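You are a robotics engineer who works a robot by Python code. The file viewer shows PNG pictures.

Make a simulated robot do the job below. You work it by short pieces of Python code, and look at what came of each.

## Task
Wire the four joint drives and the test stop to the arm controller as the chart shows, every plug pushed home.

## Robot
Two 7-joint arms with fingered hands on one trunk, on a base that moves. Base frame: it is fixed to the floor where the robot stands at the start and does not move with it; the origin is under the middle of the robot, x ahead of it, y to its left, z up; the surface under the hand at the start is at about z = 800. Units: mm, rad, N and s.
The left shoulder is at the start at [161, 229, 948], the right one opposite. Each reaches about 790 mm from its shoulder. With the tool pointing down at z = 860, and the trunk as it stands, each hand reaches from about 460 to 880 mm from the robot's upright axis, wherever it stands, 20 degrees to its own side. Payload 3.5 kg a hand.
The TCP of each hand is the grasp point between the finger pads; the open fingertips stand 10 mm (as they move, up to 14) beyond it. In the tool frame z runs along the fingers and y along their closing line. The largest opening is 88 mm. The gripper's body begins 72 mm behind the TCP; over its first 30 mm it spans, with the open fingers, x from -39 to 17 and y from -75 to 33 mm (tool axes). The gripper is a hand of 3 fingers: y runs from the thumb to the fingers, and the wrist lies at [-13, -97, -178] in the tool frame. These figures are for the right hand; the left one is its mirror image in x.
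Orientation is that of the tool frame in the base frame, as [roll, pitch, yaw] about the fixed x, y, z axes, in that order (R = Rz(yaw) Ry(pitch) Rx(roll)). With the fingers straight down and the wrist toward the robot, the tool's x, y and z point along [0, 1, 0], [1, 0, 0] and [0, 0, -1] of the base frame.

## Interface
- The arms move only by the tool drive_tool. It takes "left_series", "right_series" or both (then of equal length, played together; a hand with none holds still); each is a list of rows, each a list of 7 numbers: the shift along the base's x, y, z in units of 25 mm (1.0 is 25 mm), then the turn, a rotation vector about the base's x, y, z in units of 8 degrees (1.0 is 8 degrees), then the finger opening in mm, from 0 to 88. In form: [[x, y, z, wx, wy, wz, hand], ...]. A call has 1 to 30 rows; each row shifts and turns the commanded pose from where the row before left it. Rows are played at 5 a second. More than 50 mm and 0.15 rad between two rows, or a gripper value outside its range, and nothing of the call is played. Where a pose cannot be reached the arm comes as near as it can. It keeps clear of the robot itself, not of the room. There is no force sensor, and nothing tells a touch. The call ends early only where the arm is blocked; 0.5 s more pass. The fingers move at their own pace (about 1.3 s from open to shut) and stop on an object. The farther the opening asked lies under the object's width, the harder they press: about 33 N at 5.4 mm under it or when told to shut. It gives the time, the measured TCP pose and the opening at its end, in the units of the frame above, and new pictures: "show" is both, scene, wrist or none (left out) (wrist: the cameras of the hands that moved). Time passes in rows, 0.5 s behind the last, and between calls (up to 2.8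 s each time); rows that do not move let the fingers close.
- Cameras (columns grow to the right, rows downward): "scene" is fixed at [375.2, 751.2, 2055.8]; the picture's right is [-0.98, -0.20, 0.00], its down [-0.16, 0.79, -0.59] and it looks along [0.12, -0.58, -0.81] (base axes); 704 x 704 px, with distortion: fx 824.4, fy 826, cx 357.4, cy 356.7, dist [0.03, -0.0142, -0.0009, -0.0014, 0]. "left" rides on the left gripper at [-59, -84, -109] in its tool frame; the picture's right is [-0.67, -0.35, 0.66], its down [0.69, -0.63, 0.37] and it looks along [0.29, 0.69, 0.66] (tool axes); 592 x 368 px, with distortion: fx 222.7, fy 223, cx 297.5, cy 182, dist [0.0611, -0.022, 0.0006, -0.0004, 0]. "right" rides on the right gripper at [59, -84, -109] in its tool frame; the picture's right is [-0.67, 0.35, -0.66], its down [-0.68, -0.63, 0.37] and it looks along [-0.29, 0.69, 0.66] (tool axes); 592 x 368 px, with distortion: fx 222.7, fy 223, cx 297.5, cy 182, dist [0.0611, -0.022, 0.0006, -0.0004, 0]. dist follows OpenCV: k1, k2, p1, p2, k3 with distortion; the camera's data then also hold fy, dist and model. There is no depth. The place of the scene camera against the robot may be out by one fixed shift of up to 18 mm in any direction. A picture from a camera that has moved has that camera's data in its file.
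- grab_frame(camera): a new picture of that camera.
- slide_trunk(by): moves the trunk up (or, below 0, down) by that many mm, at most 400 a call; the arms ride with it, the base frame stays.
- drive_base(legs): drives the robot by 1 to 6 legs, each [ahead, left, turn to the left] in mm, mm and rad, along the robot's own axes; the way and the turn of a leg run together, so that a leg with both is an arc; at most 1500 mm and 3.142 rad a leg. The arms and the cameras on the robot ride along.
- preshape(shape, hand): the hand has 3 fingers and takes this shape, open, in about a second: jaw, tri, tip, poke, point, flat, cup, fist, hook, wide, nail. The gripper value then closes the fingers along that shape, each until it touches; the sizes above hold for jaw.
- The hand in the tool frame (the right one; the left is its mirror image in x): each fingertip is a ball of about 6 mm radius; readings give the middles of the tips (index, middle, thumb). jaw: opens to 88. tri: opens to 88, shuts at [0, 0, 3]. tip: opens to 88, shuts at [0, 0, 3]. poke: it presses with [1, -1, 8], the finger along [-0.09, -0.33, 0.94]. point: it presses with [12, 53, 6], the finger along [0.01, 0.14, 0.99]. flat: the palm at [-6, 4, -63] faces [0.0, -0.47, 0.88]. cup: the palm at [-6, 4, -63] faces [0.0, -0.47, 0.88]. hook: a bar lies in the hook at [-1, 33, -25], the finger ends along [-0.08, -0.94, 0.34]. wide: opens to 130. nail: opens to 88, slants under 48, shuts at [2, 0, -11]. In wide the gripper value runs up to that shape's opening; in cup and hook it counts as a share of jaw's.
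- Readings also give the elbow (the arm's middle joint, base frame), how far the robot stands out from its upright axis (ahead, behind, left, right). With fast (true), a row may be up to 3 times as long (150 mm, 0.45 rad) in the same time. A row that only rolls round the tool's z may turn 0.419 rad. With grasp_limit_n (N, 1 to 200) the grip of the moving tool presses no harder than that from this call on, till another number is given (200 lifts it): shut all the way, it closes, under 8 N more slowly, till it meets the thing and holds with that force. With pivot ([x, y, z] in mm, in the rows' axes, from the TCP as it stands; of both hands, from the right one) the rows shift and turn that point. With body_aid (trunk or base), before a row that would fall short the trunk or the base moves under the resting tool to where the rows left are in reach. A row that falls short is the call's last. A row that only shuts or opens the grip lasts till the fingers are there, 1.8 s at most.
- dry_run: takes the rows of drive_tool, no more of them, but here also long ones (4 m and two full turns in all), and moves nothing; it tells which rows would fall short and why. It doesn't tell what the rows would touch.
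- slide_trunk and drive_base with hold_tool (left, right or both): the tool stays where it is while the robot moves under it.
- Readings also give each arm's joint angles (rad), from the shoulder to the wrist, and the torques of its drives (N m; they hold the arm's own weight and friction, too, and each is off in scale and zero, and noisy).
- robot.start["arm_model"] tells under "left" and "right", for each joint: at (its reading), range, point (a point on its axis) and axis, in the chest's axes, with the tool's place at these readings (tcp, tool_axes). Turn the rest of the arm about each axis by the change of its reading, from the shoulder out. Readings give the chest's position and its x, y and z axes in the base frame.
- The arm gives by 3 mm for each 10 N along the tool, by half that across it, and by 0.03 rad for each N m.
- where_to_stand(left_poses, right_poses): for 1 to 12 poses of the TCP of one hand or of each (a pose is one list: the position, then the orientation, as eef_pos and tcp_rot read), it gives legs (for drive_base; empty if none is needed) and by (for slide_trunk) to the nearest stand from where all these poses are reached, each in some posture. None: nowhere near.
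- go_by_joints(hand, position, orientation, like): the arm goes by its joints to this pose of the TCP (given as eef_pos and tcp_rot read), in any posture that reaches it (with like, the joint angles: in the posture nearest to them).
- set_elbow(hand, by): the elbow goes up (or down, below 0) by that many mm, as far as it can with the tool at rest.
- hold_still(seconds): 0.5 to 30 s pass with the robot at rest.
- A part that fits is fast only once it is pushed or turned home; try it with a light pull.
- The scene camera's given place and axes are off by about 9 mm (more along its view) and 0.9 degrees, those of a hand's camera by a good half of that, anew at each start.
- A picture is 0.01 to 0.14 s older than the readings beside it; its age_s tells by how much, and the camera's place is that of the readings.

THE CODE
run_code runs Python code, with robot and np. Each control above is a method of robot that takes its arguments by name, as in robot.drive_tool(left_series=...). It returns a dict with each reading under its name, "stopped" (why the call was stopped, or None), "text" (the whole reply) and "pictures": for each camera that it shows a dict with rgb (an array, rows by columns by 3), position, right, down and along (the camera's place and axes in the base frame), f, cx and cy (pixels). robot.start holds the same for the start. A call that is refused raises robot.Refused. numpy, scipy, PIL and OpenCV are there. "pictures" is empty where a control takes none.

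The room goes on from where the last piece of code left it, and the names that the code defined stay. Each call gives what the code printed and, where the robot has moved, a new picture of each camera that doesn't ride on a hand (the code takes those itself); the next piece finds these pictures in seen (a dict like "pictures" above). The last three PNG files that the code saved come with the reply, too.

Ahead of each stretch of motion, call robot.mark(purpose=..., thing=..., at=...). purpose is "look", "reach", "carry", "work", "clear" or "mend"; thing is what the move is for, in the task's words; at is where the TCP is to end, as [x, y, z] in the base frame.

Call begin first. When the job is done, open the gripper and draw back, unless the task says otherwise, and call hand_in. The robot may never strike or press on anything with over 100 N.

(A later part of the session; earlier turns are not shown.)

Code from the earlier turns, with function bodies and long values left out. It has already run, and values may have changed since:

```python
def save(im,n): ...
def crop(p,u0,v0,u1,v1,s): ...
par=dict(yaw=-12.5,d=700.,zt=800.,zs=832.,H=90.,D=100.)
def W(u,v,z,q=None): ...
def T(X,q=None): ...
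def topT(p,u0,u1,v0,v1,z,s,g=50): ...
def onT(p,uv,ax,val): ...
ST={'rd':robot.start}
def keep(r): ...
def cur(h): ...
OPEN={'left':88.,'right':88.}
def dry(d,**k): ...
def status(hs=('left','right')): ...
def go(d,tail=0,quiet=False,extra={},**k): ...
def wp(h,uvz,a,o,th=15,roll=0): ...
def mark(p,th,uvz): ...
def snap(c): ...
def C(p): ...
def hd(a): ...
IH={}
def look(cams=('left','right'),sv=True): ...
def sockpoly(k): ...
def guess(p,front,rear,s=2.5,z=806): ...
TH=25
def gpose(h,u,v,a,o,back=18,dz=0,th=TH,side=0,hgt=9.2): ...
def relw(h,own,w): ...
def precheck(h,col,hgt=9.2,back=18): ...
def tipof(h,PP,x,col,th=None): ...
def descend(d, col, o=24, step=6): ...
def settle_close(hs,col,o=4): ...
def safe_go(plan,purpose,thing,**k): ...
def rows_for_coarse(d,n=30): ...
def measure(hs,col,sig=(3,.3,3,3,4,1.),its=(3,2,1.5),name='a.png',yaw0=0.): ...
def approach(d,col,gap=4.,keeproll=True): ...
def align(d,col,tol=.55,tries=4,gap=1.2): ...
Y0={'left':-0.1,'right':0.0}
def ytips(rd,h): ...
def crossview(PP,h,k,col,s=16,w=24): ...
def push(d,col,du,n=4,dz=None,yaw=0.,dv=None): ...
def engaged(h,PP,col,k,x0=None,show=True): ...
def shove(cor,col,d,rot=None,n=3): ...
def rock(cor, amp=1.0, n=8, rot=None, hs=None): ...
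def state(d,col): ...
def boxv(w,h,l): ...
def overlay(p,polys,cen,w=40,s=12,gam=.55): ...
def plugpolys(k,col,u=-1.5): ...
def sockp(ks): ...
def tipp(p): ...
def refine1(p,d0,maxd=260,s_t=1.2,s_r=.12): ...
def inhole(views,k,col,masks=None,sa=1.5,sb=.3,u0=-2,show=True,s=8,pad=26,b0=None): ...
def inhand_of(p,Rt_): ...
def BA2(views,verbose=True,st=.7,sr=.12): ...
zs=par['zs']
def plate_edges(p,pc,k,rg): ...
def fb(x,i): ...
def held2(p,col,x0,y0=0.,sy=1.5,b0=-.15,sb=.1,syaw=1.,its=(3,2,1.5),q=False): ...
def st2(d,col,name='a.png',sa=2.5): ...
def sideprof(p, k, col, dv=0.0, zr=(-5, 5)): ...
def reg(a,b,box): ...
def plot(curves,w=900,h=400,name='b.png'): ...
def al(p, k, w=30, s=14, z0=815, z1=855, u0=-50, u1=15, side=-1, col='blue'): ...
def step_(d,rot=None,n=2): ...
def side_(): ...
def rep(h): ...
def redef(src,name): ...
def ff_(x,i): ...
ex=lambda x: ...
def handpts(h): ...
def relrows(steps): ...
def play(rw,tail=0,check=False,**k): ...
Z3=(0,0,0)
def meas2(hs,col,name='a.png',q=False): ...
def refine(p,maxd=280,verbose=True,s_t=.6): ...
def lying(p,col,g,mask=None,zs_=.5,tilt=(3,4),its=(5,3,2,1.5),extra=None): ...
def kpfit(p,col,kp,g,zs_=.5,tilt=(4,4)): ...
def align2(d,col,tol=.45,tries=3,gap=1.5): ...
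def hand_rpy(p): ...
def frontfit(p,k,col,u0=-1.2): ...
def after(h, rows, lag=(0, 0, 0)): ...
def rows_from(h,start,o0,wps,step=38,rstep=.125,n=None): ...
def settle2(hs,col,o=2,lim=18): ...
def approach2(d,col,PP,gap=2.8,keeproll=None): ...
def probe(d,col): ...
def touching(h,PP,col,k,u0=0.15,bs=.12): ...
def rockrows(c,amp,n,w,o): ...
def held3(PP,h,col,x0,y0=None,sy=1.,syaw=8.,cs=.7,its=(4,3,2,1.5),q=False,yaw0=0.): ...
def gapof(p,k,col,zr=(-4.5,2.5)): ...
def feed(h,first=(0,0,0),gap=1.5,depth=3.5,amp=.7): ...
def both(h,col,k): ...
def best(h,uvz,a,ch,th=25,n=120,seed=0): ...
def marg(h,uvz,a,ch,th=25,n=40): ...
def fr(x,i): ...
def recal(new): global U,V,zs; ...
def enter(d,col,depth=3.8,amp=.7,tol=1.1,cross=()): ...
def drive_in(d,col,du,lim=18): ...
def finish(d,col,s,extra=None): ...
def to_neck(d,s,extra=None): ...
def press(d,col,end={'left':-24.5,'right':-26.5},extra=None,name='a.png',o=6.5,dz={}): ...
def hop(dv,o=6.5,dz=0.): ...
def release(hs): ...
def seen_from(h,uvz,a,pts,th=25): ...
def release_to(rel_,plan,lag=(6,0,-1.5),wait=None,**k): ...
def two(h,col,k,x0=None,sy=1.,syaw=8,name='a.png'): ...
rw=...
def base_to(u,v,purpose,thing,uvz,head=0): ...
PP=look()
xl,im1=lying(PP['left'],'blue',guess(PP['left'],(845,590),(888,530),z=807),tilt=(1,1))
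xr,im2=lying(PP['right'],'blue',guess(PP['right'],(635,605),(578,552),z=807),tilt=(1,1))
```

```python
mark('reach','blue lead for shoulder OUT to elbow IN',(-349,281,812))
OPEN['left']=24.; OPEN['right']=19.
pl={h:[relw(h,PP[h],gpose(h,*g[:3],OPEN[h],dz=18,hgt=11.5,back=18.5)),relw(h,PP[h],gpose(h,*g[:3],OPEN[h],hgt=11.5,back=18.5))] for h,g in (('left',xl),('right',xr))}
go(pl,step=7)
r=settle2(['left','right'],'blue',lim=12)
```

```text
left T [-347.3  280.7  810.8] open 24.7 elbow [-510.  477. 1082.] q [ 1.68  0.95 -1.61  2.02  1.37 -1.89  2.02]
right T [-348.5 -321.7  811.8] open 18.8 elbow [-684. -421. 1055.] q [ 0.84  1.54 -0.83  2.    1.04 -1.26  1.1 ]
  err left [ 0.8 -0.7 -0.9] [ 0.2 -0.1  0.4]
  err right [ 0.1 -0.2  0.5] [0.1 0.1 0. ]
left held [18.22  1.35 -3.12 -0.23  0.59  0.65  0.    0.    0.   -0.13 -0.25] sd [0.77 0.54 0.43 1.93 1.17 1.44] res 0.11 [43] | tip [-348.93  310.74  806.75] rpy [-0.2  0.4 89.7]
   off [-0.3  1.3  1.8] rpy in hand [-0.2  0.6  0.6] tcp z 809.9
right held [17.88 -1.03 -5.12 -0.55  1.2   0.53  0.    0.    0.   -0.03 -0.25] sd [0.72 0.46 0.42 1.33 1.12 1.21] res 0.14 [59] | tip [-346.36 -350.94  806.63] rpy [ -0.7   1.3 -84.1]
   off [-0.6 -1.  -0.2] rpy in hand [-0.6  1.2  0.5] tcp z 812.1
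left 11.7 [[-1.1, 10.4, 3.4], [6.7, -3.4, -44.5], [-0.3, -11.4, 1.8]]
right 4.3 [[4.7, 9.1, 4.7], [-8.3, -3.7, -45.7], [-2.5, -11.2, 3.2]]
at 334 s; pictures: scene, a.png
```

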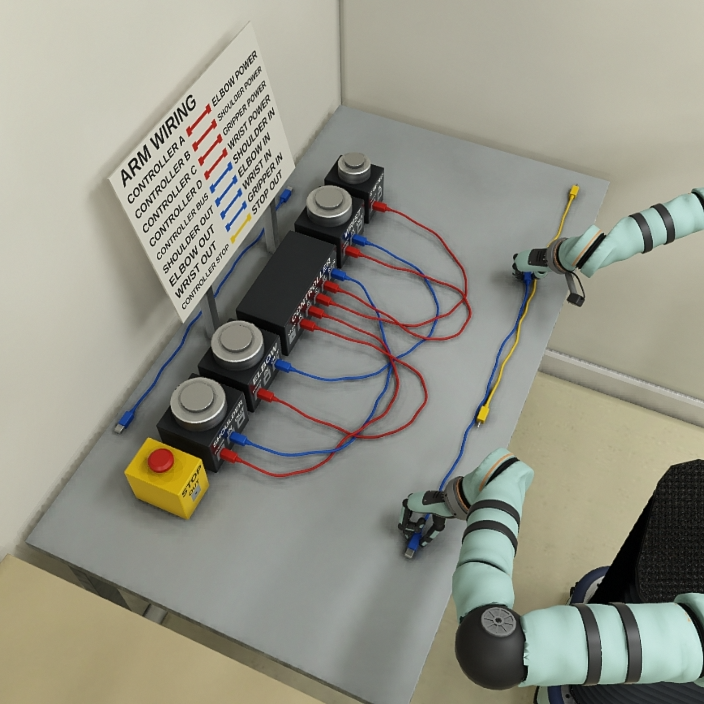

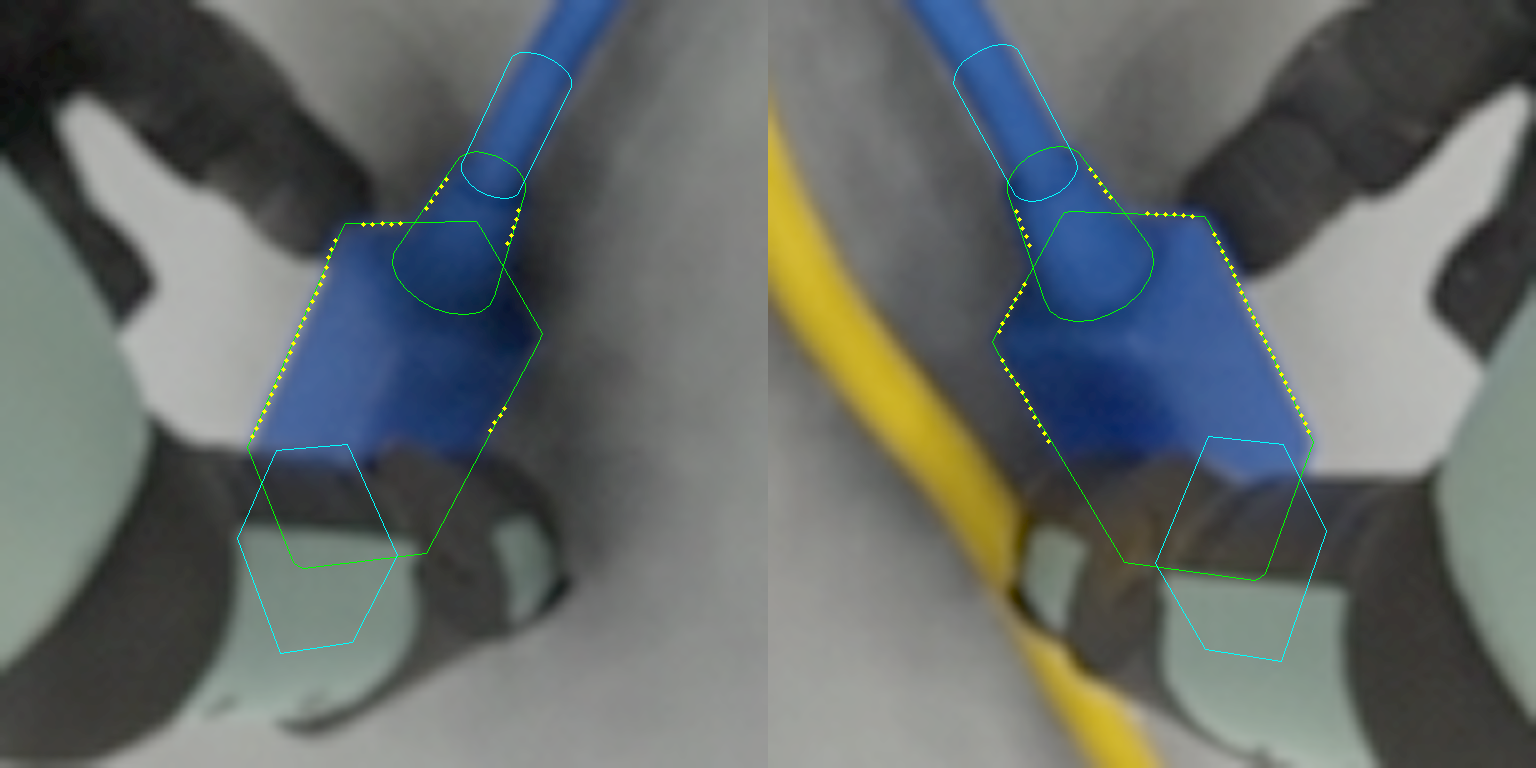

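```python
PP=look(sv=False); ims=[]
for h,yw in (('left',0),('right',12)):
    refine(PP[h],maxd=500,verbose=False)
    x,tip,ang,im=held2(PP[h],'blue',[18,0,-4.8,0,0,yw],y0=Y0[h],sy=1.2,syaw=15,its=(6,5,3,2,1.5)); ims.append(im); IH[h]=x[:6]
save(np.hstack(ims),'a.png')
```

```text
left held [18.72 -0.42 -4.71  0.36  1.87 -1.79 -0.14] sd [1.05 1.31 1.04 2.67 2.69 3.06 0.09] res 0.13 31 | tip [-348.1   309.79  806.28] rpy [ 0.4  1.6 87.2]
right held [15.79  1.61 -4.81 -5.36  1.62 11.69 -0.13] sd [0.75 0.62 0.59 1.41 1.06 0.9  0.09] res 0.15 50 | tip [-341.09 -349.23  807.94] rpy [ -5.4   1.6 -73. ]
at 334 s; pictures: a.png
```

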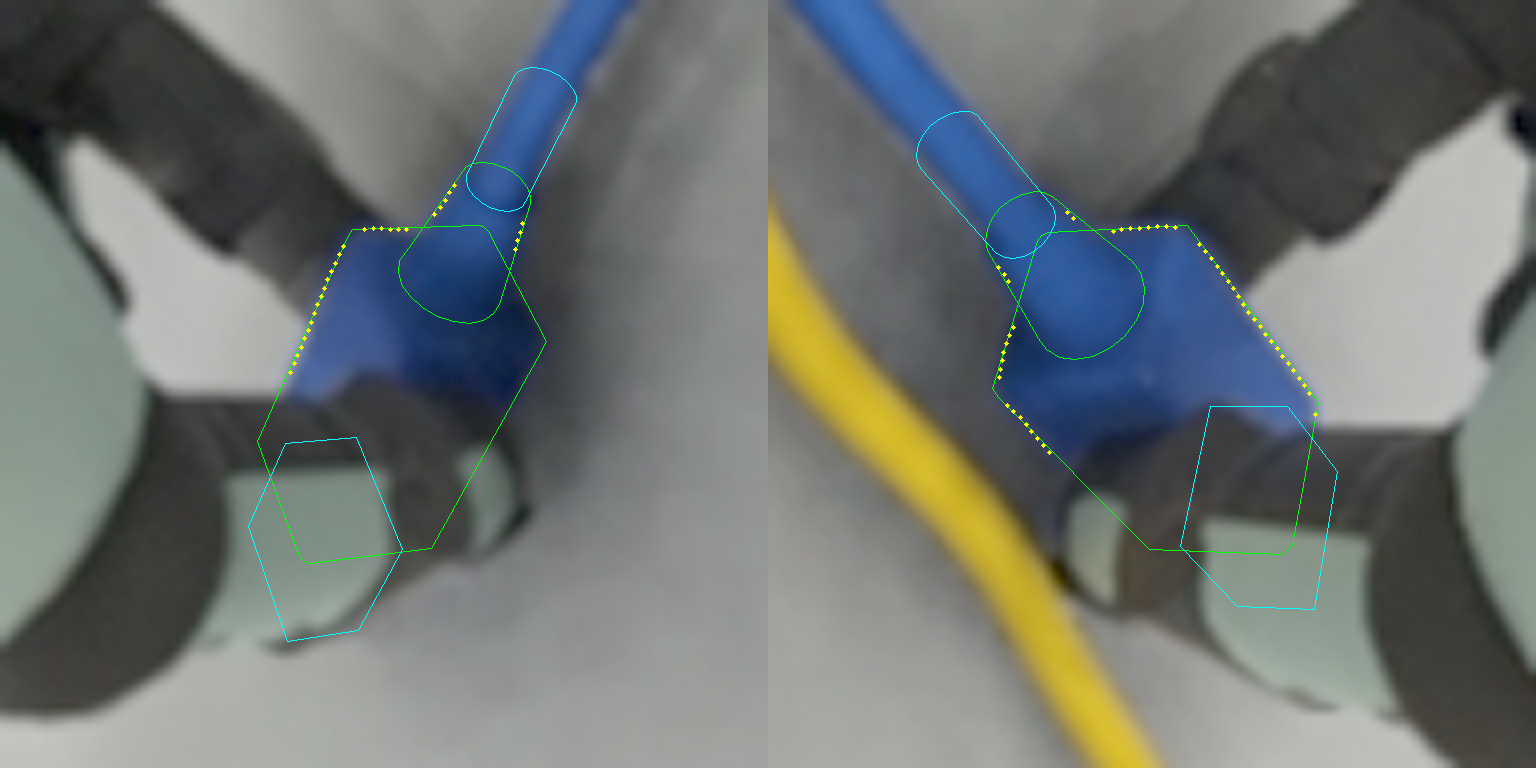

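```python
mark('carry','blue lead for shoulder OUT to elbow IN',(-340,281,845))
r=play({'left':relrows([((0,0,1),Z3,2,1),((0,0,4),Z3,2,1),((6,-4,28),Z3,2,3)]),'right':relrows([((0,0,1),Z3,2,1),((0,0,4),Z3,2,1),((6,4,28),Z3,2,3)])},grasp_limit_n=9)
PP=look(sv=False); ims=[]
for h,yw in (('left',0),('right',3)):
    print(h,r[h+'_gripper_width'],r[h+'_fingertips']); refine(PP[h],maxd=500,verbose=False)
    x,tip,ang,im=held2(PP[h],'blue',[17.5,0,-4.8,0,0,yw],y0=Y0[h],sy=.8,syaw=8,its=(6,5,3,2,1.5)); ims.append(im); IH[h]=x[:6]
save(np.hstack(ims),'a.png')
```

```text
left 10.3 [[0.1, 9.8, 3.5], [7.2, -1.0, -48.3], [-0.3, -11.4, 1.8]]
left held [18.57 -1.61 -5.09  1.13  2.55 -4.57 -0.16] sd [0.78 1.15 0.95 1.77 2.43 2.78 0.09] res 0.2 37 | tip [-338.81  306.53  838.98] rpy [ 1.2  2.2 84.4]
right 4.8 [[0.5, 10.0, 3.8], [-7.3, -2.4, -49.8], [-3.4, -11.2, 3.6]]
right held [19.56  2.51 -4.67 -4.83 -0.79  9.37 -0.14] sd [0.75 0.92 1.01 1.56 2.45 2.07 0.09] res 0.15 48 | tip [-334.39 -348.67  838.35] rpy [ -4.9  -0.6 -75.2]
at 336 s; pictures: scene, a.png
```

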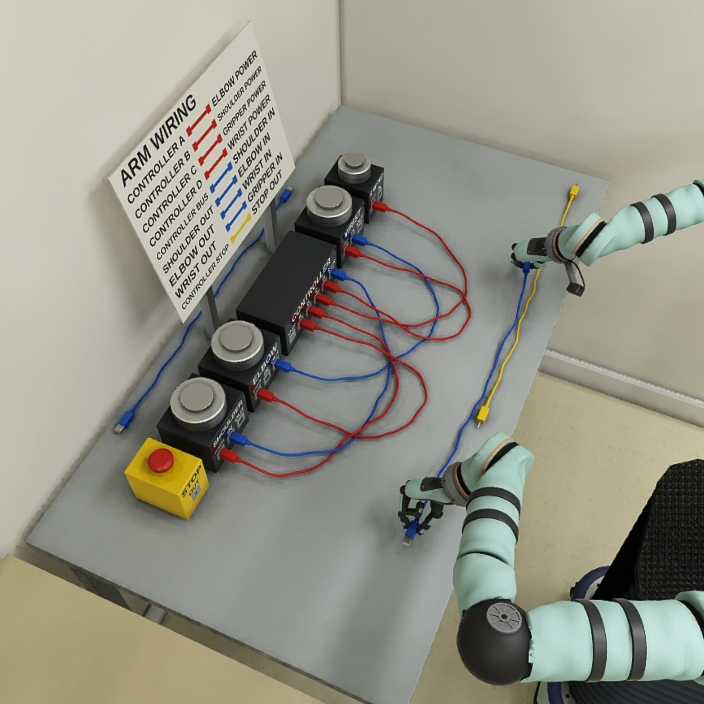

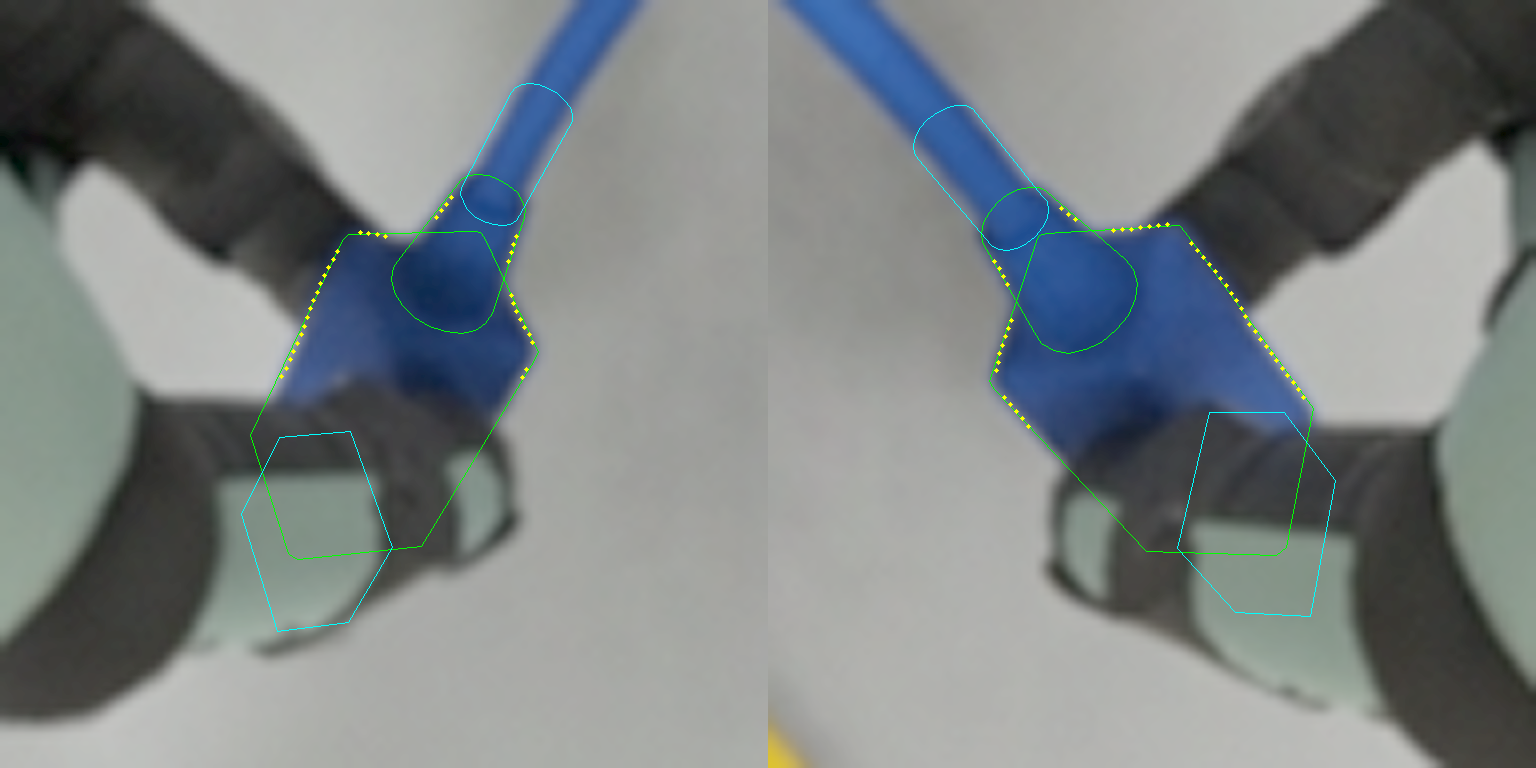

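```python
r=play({'right':relrows([((12,30,0),Z3,2,4)])},grasp_limit_n=6)
def chk(hs,col,name='a.png',yw=None):
    PP=look(tuple(hs),sv=False); ims=[]; r=ST['rd']
    for h in hs:
        print(h,r[h+'_gripper_width'],r[h+'_fingertips']); refine(PP[h],maxd=500,verbose=False); x0=IH[h].copy()
        if yw is not None: x0=np.array([x0[0],0,x0[2],0,x0[4],yw])
        x,tip,ang,im=held2(PP[h],col,x0,y0=Y0[h],sy=.8,syaw=8,its=(6,5,3,2,1.5)); ims.append(im); IH[h]=x[:6]
    save(np.hstack(ims),name); return PP
PP=chk(['right'],'blue',yw=4)
```

```text
right 4.9 [[0.2, 8.2, 3.7], [-7.3, -2.4, -49.8], [-4.9, -10.9, 3.2]]
right held [20.5   4.05 -4.03 -7.99 -1.88 16.25 -0.08] sd [0.78 0.63 0.62 1.39 1.18 0.8  0.09] res 0.18 45 | tip [-321.1  -319.43  840.46] rpy [ -8.2  -1.7 -68.4]
at 337 s; pictures: scene, a.png
```

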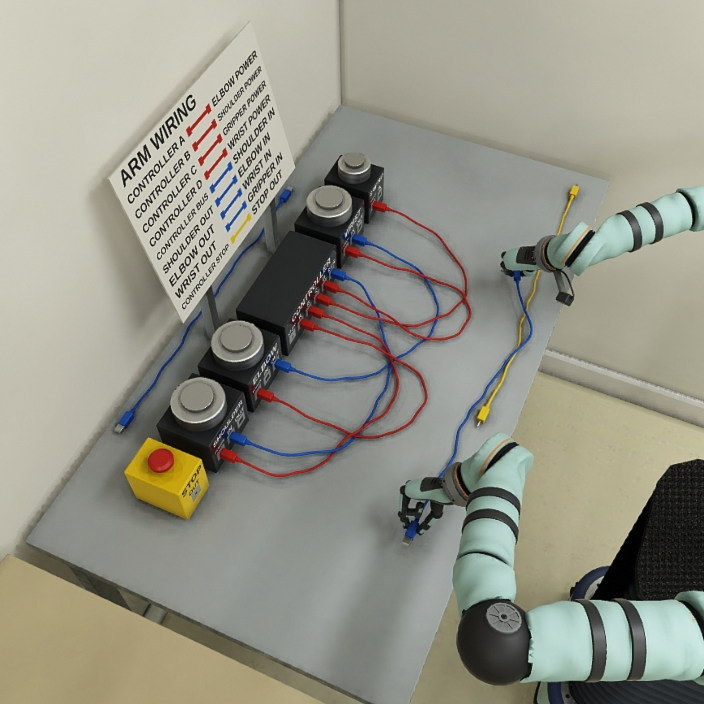

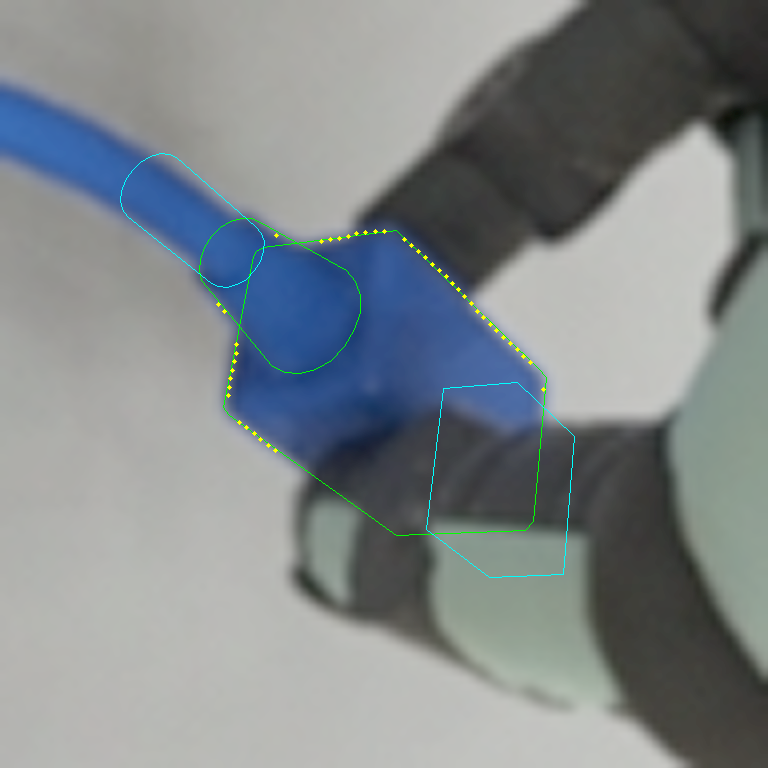

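```python
mark('mend','blue lead for shoulder OUT to elbow IN',(-300,-280,848))
r=play({'right':relrows([((30,10,2),(0,0,30),9.5,5)])},grasp_limit_n=9)
PP=chk(['right'],'blue',yw=6)
```

```text
right 7.1 [[0.6, 10.7, 4.0], [-7.0, -2.5, -39.6], [0.8, -11.5, 3.0]]
right held [20.47  0.75 -4.03  0.   -1.88  2.46 -0.15] sd [4.   1.91 4.   3.   5.   5.07 0.1 ] res nan 0 | tip [-281.09 -303.53  841.57] rpy [ -0.   -1.6 -52.5]
at 340 s; pictures: scene, a.png
```

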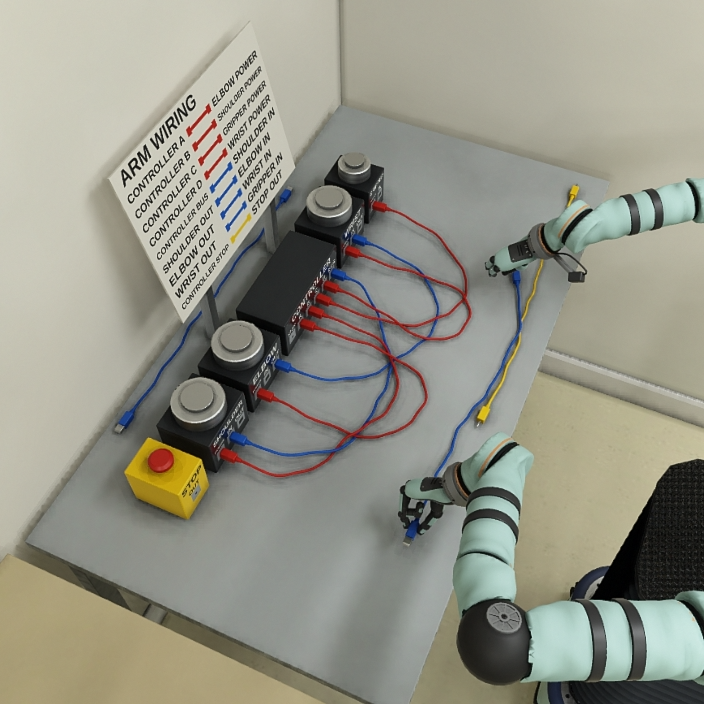

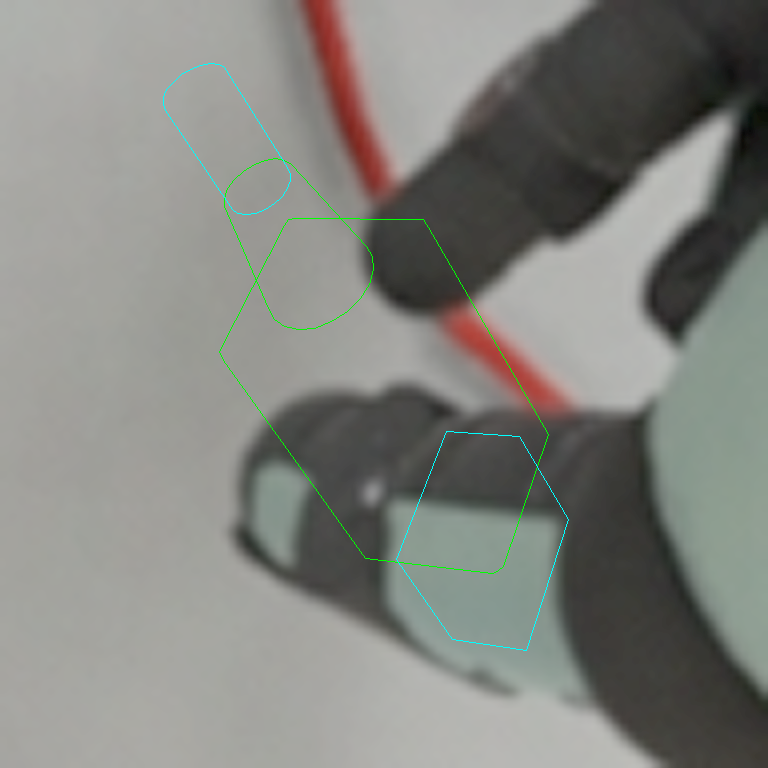

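```python
PP=look(('right',)); status(['right'])
sc=snap('scene'); save(topT(C(sc),-440,-200,-420,-120,805,4),'top.png')
```

```text
right T [-300.5 -278.   845.2] open 7.1 elbow [-673. -415. 1063.] q [ 0.94  1.51 -0.8   1.86  1.29 -0.91  0.3 ]
at 340 s; pictures: right.png, top.png
```

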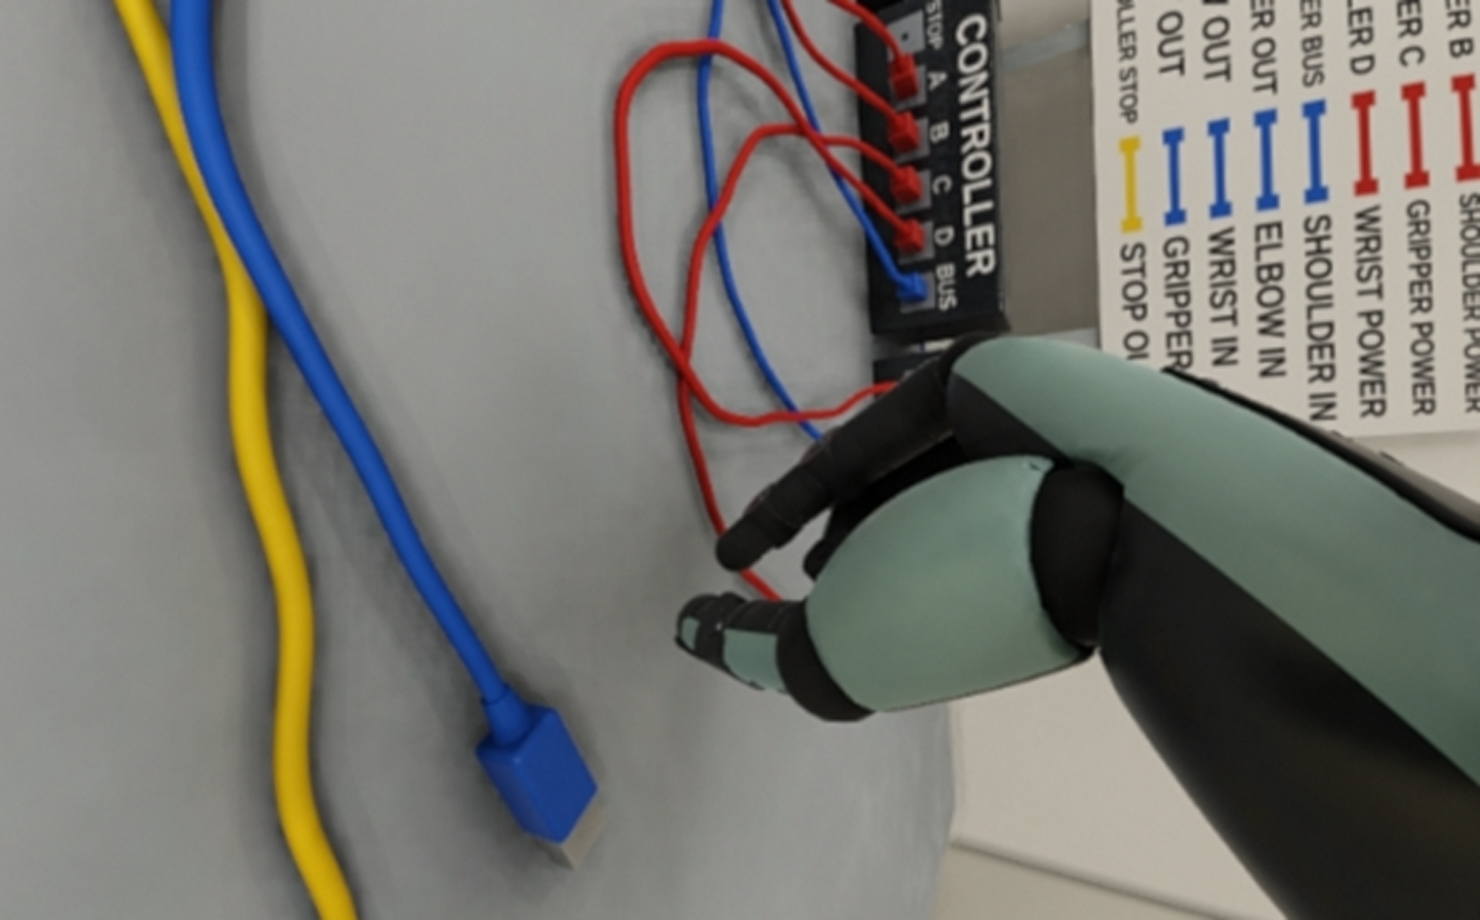

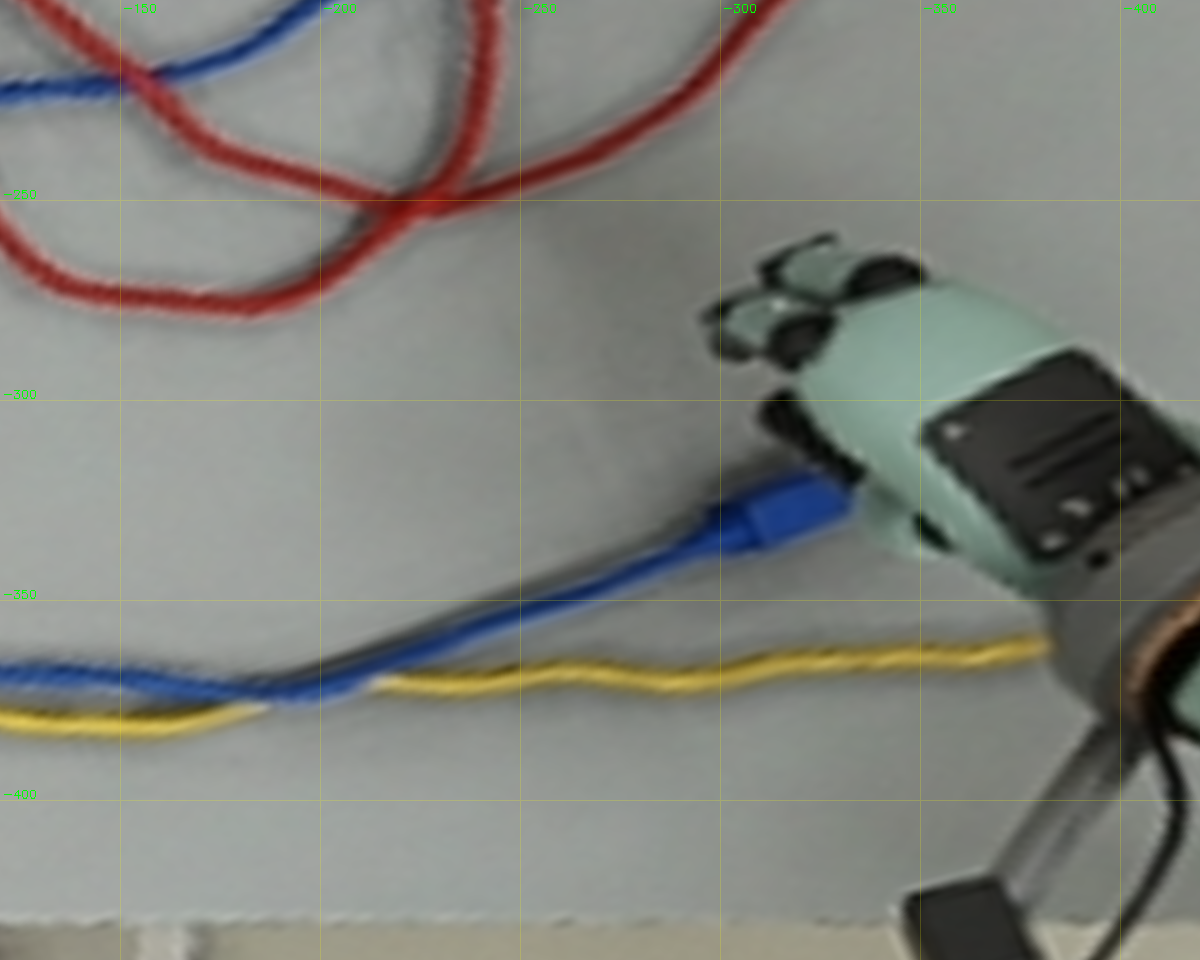

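```python
p=PP['right']; refine(p,maxd=500)
xr,im=lying(p,'blue',guess(p,(570,810),(515,730),z=807),tilt=(3,2)); save(im,'b.png')
```

```text
right refined [-0.13  0.06 -0.01] [-0.05  0.02  0.02] n 150 / 162 ['A', 'B', 'BUS', 'C', 'CS', 'D', 'WI'] res 0.13 [117, 120, 117, 120, 120]
blue lying [-321.98 -328.69  -66.49    0.31   -1.07    0.44] sd [0.33 0.31 0.41 0.41 0.98 0.87] res 0.12 86 max u -311.6
at 340 s; pictures: b.png
```

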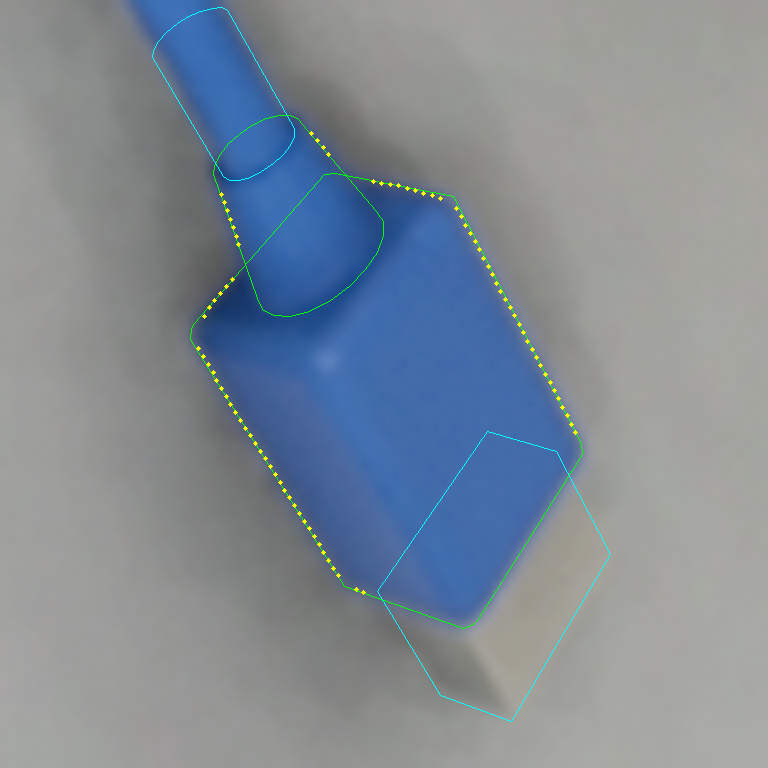

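```python
mark('mend','blue lead for shoulder OUT to elbow IN',(-329,-312,812))
OPEN['right']=22.
go({'right':[relw('right',p,gpose('right',*xr[:3],22,dz=20,hgt=11.5,back=18.5)),relw('right',p,gpose('right',*xr[:3],22,hgt=11.5,back=18.5))]},step=9)
r=settle2(['right'],'blue',lim=7)
PP=chk(['right'],'blue',name='b.png',yw=0)
```

```text
right T [-329.  -311.9  811.7] open 17.9 elbow [-692. -419. 1058.] q [ 0.79  1.56 -0.78  1.93  1.06 -0.92  0.64]
  err right [0.  0.1 0.4] [0.  0.  0.3]
right held [18.31 -0.03 -3.9  -0.86  0.91 -0.15  0.    0.    0.   -0.08 -0.25] sd [0.65 0.46 0.41 1.37 0.74 0.84] res 0.16 [58] | tip [-318.07 -339.47  806.79] rpy [ -0.8   0.9 -66.4]
   off [-0.2 -0.   1. ] rpy in hand [-0.9  0.9 -0.1] tcp z 810.9
right 6.6 [[0.4, 9.6, 4.2], [-6.0, -2.9, -43.4], [0.4, -12.2, 2.5]]
right 6.6 [[0.4, 9.6, 4.2], [-6.0, -2.9, -43.4], [0.4, -12.2, 2.5]]
right held [18.05  0.27 -4.8  -0.9   3.57  3.03 -0.13] sd [0.73 0.97 0.85 1.52 2.09 2.27 0.09] res 0.12 45 | tip [-318.37 -338.85  805.91] rpy [ -0.9   3.5 -63.2]
at 343 s; pictures: scene, a.png, b.png
```

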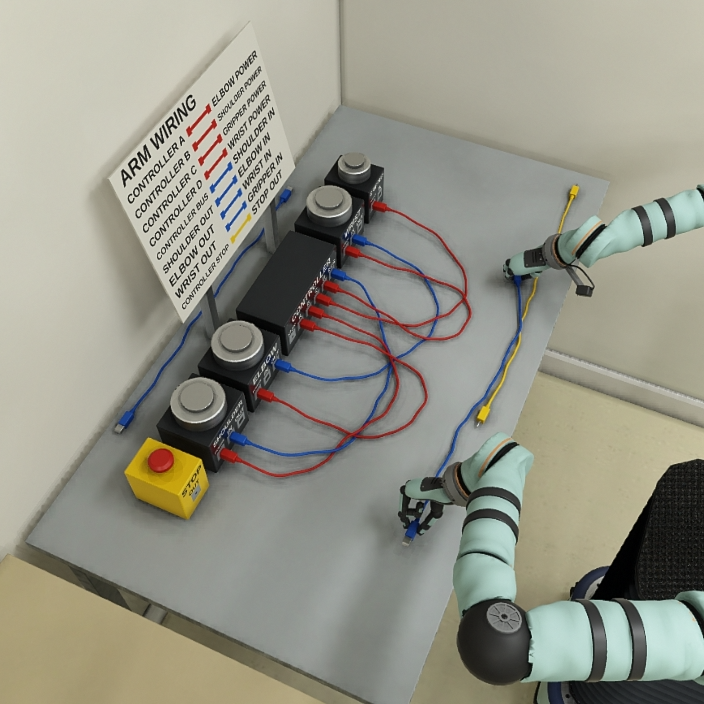

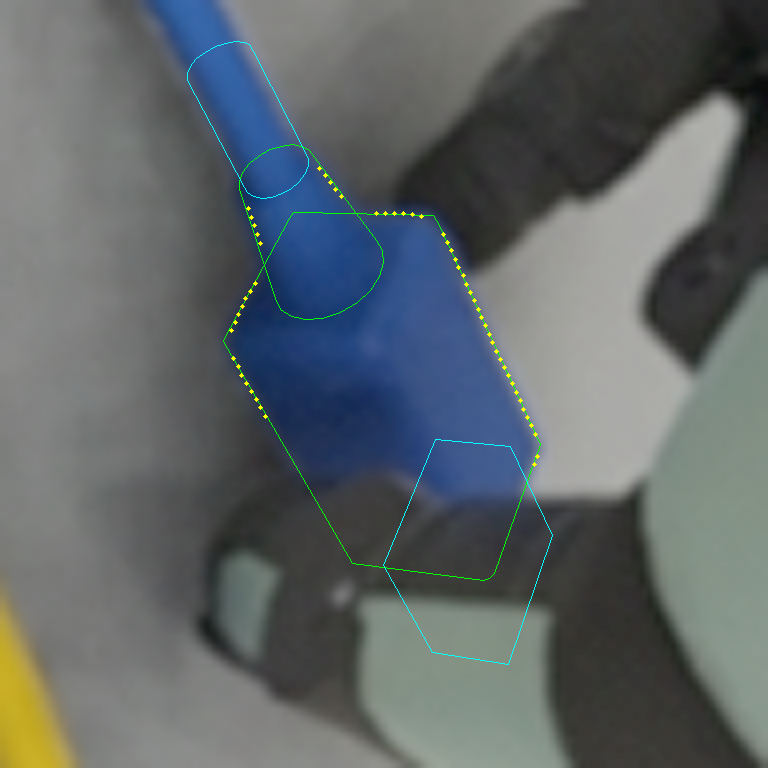

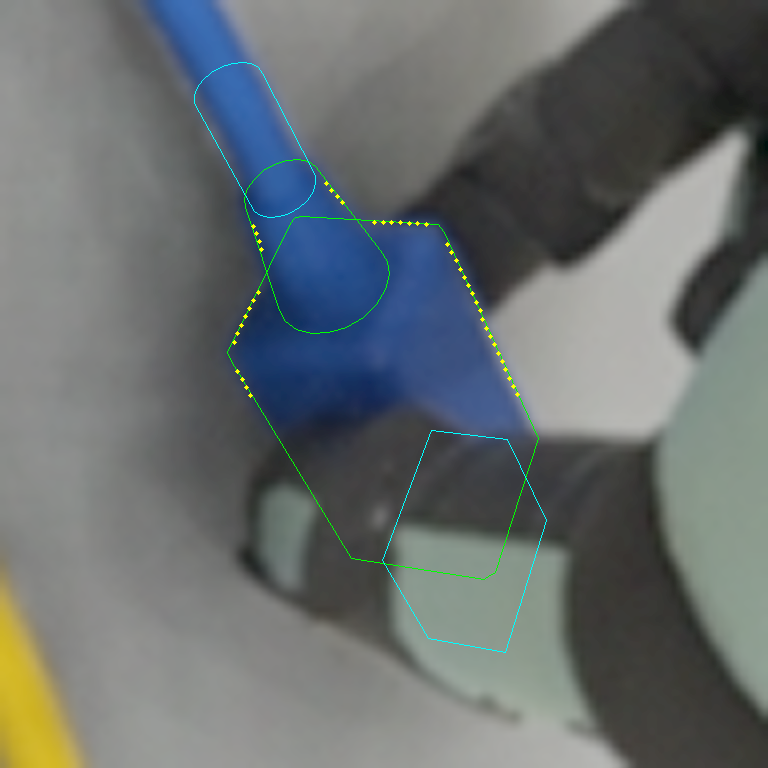

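```python
a=relrows([((0,0,2),Z3,2,1),((0,0,6),Z3,2,1)])
rw={'right':np.r_[a,rows_from('right',after('right',a),2,[wp('right',(-318,-270,890),hd(-64),2,TH),wp('right',(-300,-135,1000),hd(-58),2,TH)],step=26)]}
n=len(rw['right'])
rw['left']=np.r_[relrows([(Z3,Z3,2,2)]),rows_from('left',cur('left'),2,[wp('left',(-330,280,900),hd(80),2,TH),wp('left',(-300,330,1000),hd(60),2,TH)],n=n-2)]
pts={h:T(cur(h)[1])+np.array([T(x+W(0,0,0)) for x in np.cumsum(rw[h][:,:3],0)*25]) for h in rw}
print(n,np.linalg.norm(pts['left']-pts['right'],axis=1).round(0))
mark('carry','blue lead for shoulder OUT to elbow IN',(-300,-135,1000))
r=play(rw,check=True,grasp_limit_n=9); status()
PP=chk(['left','right'],'blue')
```

```text
14 [590. 589. 585. 577. 565. 552. 539. 526. 514. 502. 490. 478. 469. 465.]
left T [-298.3  329.8 1001.1] open 9.2 elbow [-586.  556. 1149.] q [ 1.8   1.35 -1.25  1.98  1.59 -1.47  0.91]
right T [-299.4 -133.6  999.4] open 7.2 elbow [-581. -355. 1091.] q [ 1.46  1.26 -0.81  1.97  1.6  -1.68  0.83]
left 9.2 [[0.1, 9.8, 3.5], [7.2, -1.0, -48.3], [-0.1, -10.5, 1.7]]
left held [19.06 -1.63 -5.09  2.66  0.73 -3.54 -0.16] sd [0.72 1.08 0.96 1.93 2.42 2.6  0.09] res 0.29 39 | tip [-281.63  355.3   994.84] rpy [ 2.5  0.8 56.3]
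right 7.2 [[0.6, 9.1, 3.9], [-6.9, -2.0, -48.9], [0.4, -12.2, 2.5]]
right held [18.07  0.98 -4.47 -1.78  0.18  4.06 -0.15] sd [0.71 0.95 0.92 1.56 2.28 2.22 0.09] res 0.12 48 | tip [-282.16 -158.04  995.47] rpy [ -1.5   0.2 -53.9]
at 348 s; pictures: scene, a.png
```

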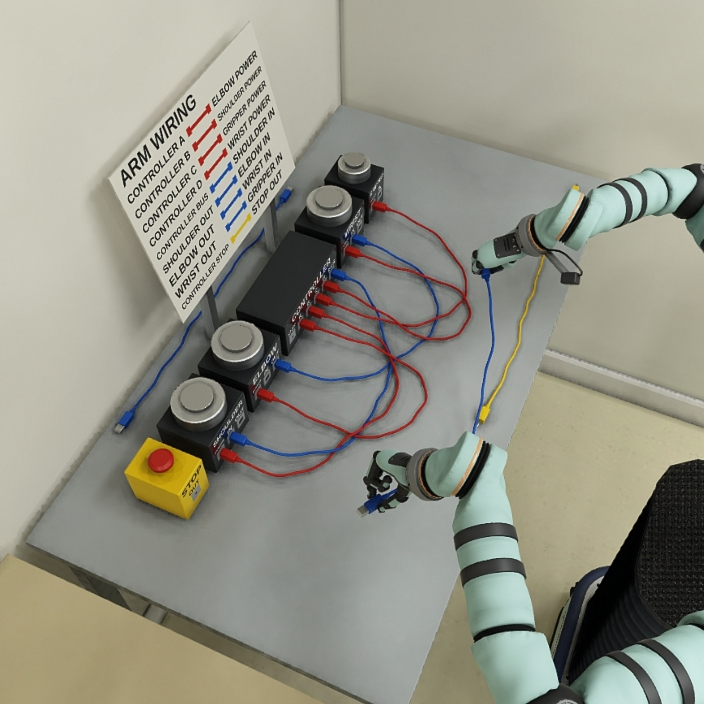

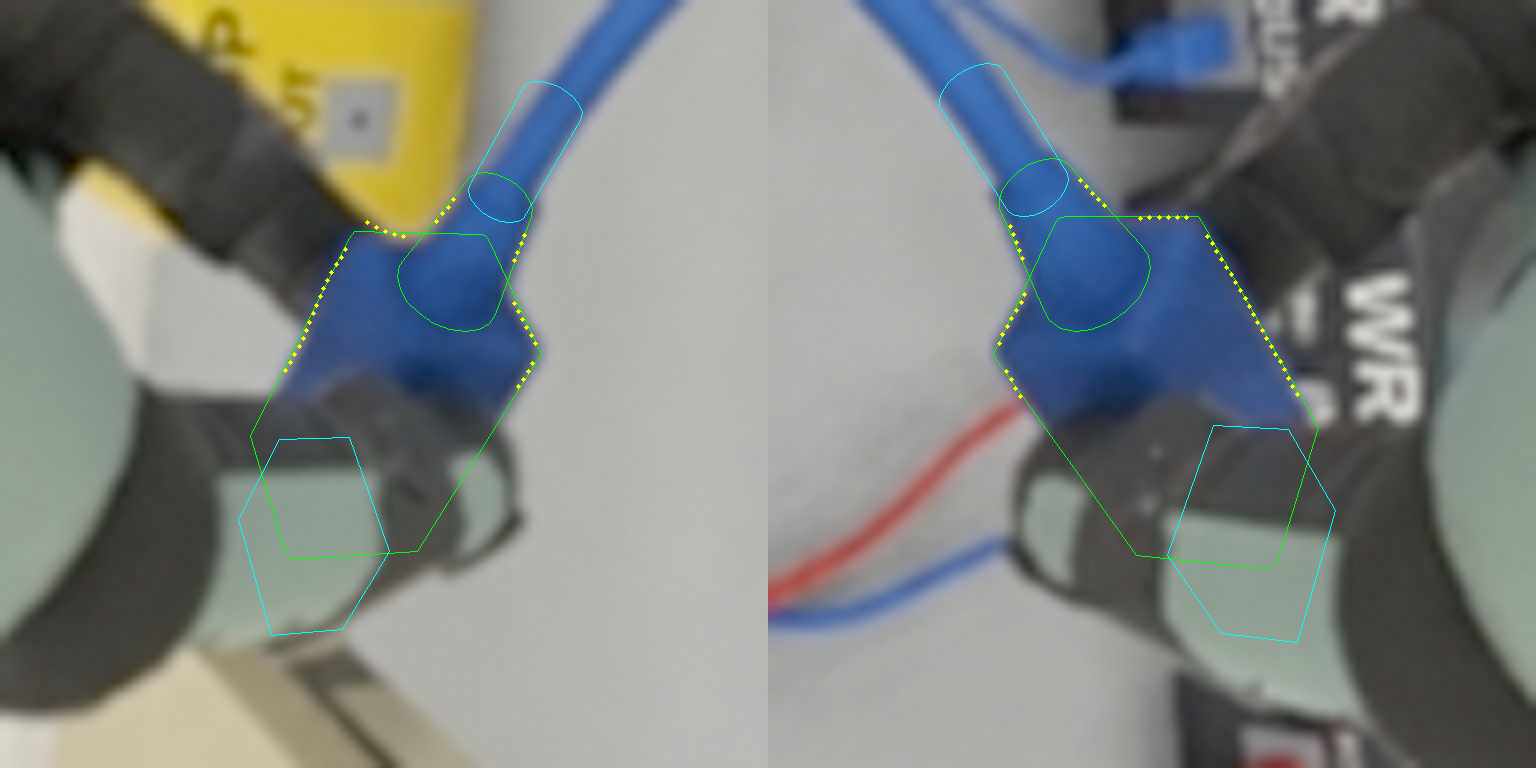

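```python
r=base_to(-698,108,'carry','blue lead to shoulder OUT',(-108,333,1000)); status()
pl={'left':[wp('left',(-85,262,915),hd(24),2,TH),wp('left',(-58,217,858),hd(3),2,TH),wp('left',(-45,par['v_SO'],zs+5),hd(0),2,TH)],'right':[wp('right',(-85,-5,925),hd(-28),2,TH),wp('right',(-56,70,870),hd(-8),2,TH)]}
dry(pl,step=26,rstep=.1)
```

```text
leg [192.65   2.83   0.  ] base [-691.9  104.7    0. ] 0.29
left T [-108.   333.9 1001.3] open 9.2 elbow [-394.  562. 1151.] q [ 1.8   1.35 -1.24  1.98  1.6  -1.46  0.89]
right T [-105.1 -128.7 1000.6] open 8.1 elbow [-385. -354. 1087.] q [ 1.47  1.26 -0.81  1.97  1.61 -1.69  0.83]
13 rows: every row is in reach
left fingertips at the last pose, as now bent (base frame): [[668.0, 48.0, 837.0], [655.0, 62.0, 887.0], [672.0, 68.0, 838.0]]
right fingertips at the last pose, as now bent (base frame): [[629.0, -72.0, 866.0], [610.0, -76.0, 917.0], [621.0, -91.0, 868.0]]
at 351 s; pictures: scene
```

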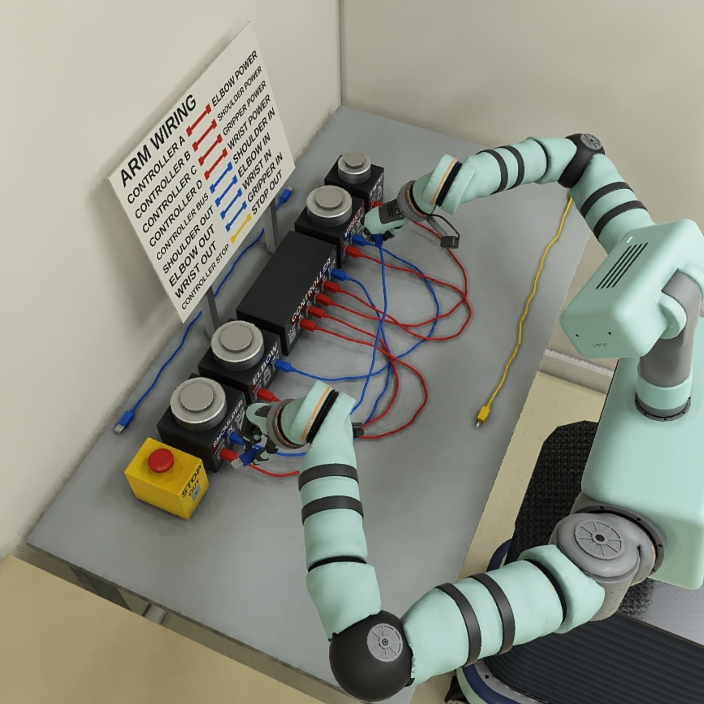

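```python
pl={'left':[wp('left',(-128,268,975),hd(14),2,TH),wp('left',(-75,218,880),hd(1),2,TH),wp('left',(-45,par['v_SO'],zs+5),hd(0),2,TH)],'right':[wp('right',(-128,10,978),hd(-16),2,TH),wp('right',(-80,64,897),hd(-8),2,TH),wp('right',(-56,70,870),hd(-8),2,TH)]}
r=safe_go(pl,'carry','blue lead to shoulder OUT',step=24,rstep=.11)
e,ang,PP=two('left','blue','SO')
x2,tip2,ang2,im2=held2(PP['left'],'blue',IH['left'],y0=Y0['left'],sy=.45)
for c in PP: save(crop(PP[c],0,0,592,368,2.5),c+'.png')
```

```text
left T [-46.5 213.6 840.3] open 9.2 elbow [-331.  498. 1023.] q [ 1.41  0.92 -1.11  1.45  1.9  -0.94 -0.75]
right T [-56.4  68.  869.5] open 8.0 elbow [-319. -234.  978.] q [ 1.32  0.69 -0.81  1.53  1.52 -1.23 -0.26]
  err left [-1.5  1.9  0. ] [0.2 0.1 0.2]
  err right [-0.4 -2.  -0.5] [ 0.3  0.1 -0.1]
left held3 [19.29 -0.88 -3.54  1.11 -3.64 -1.49 -0.12 -0.13 -0.09  0.1  -0.08] sd [0.41 0.51 0.39 2.   0.56 0.69] res 0.2 [40, 22] | y -0.38 tip [-15.44 212.8  836.79] rpy [ 1.3 -3.5 -1.3]
    left SO tip [-15.44   1.03   1.5 ] rpy [ 1.3 -3.5 -1.3] tcp [-46.7 213.9 839.6]
left held [19.27 -0.41 -3.01  0.01 -5.05 -0.16 -0.17] sd [0.44 0.53 0.5  1.94 1.07 0.95 0.08] res 0.14 40 | tip [-15.48 213.55 837.63] rpy [ 0.2 -5.   0. ]
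at 357 s; pictures: scene, a.png, left.png, right.png
```

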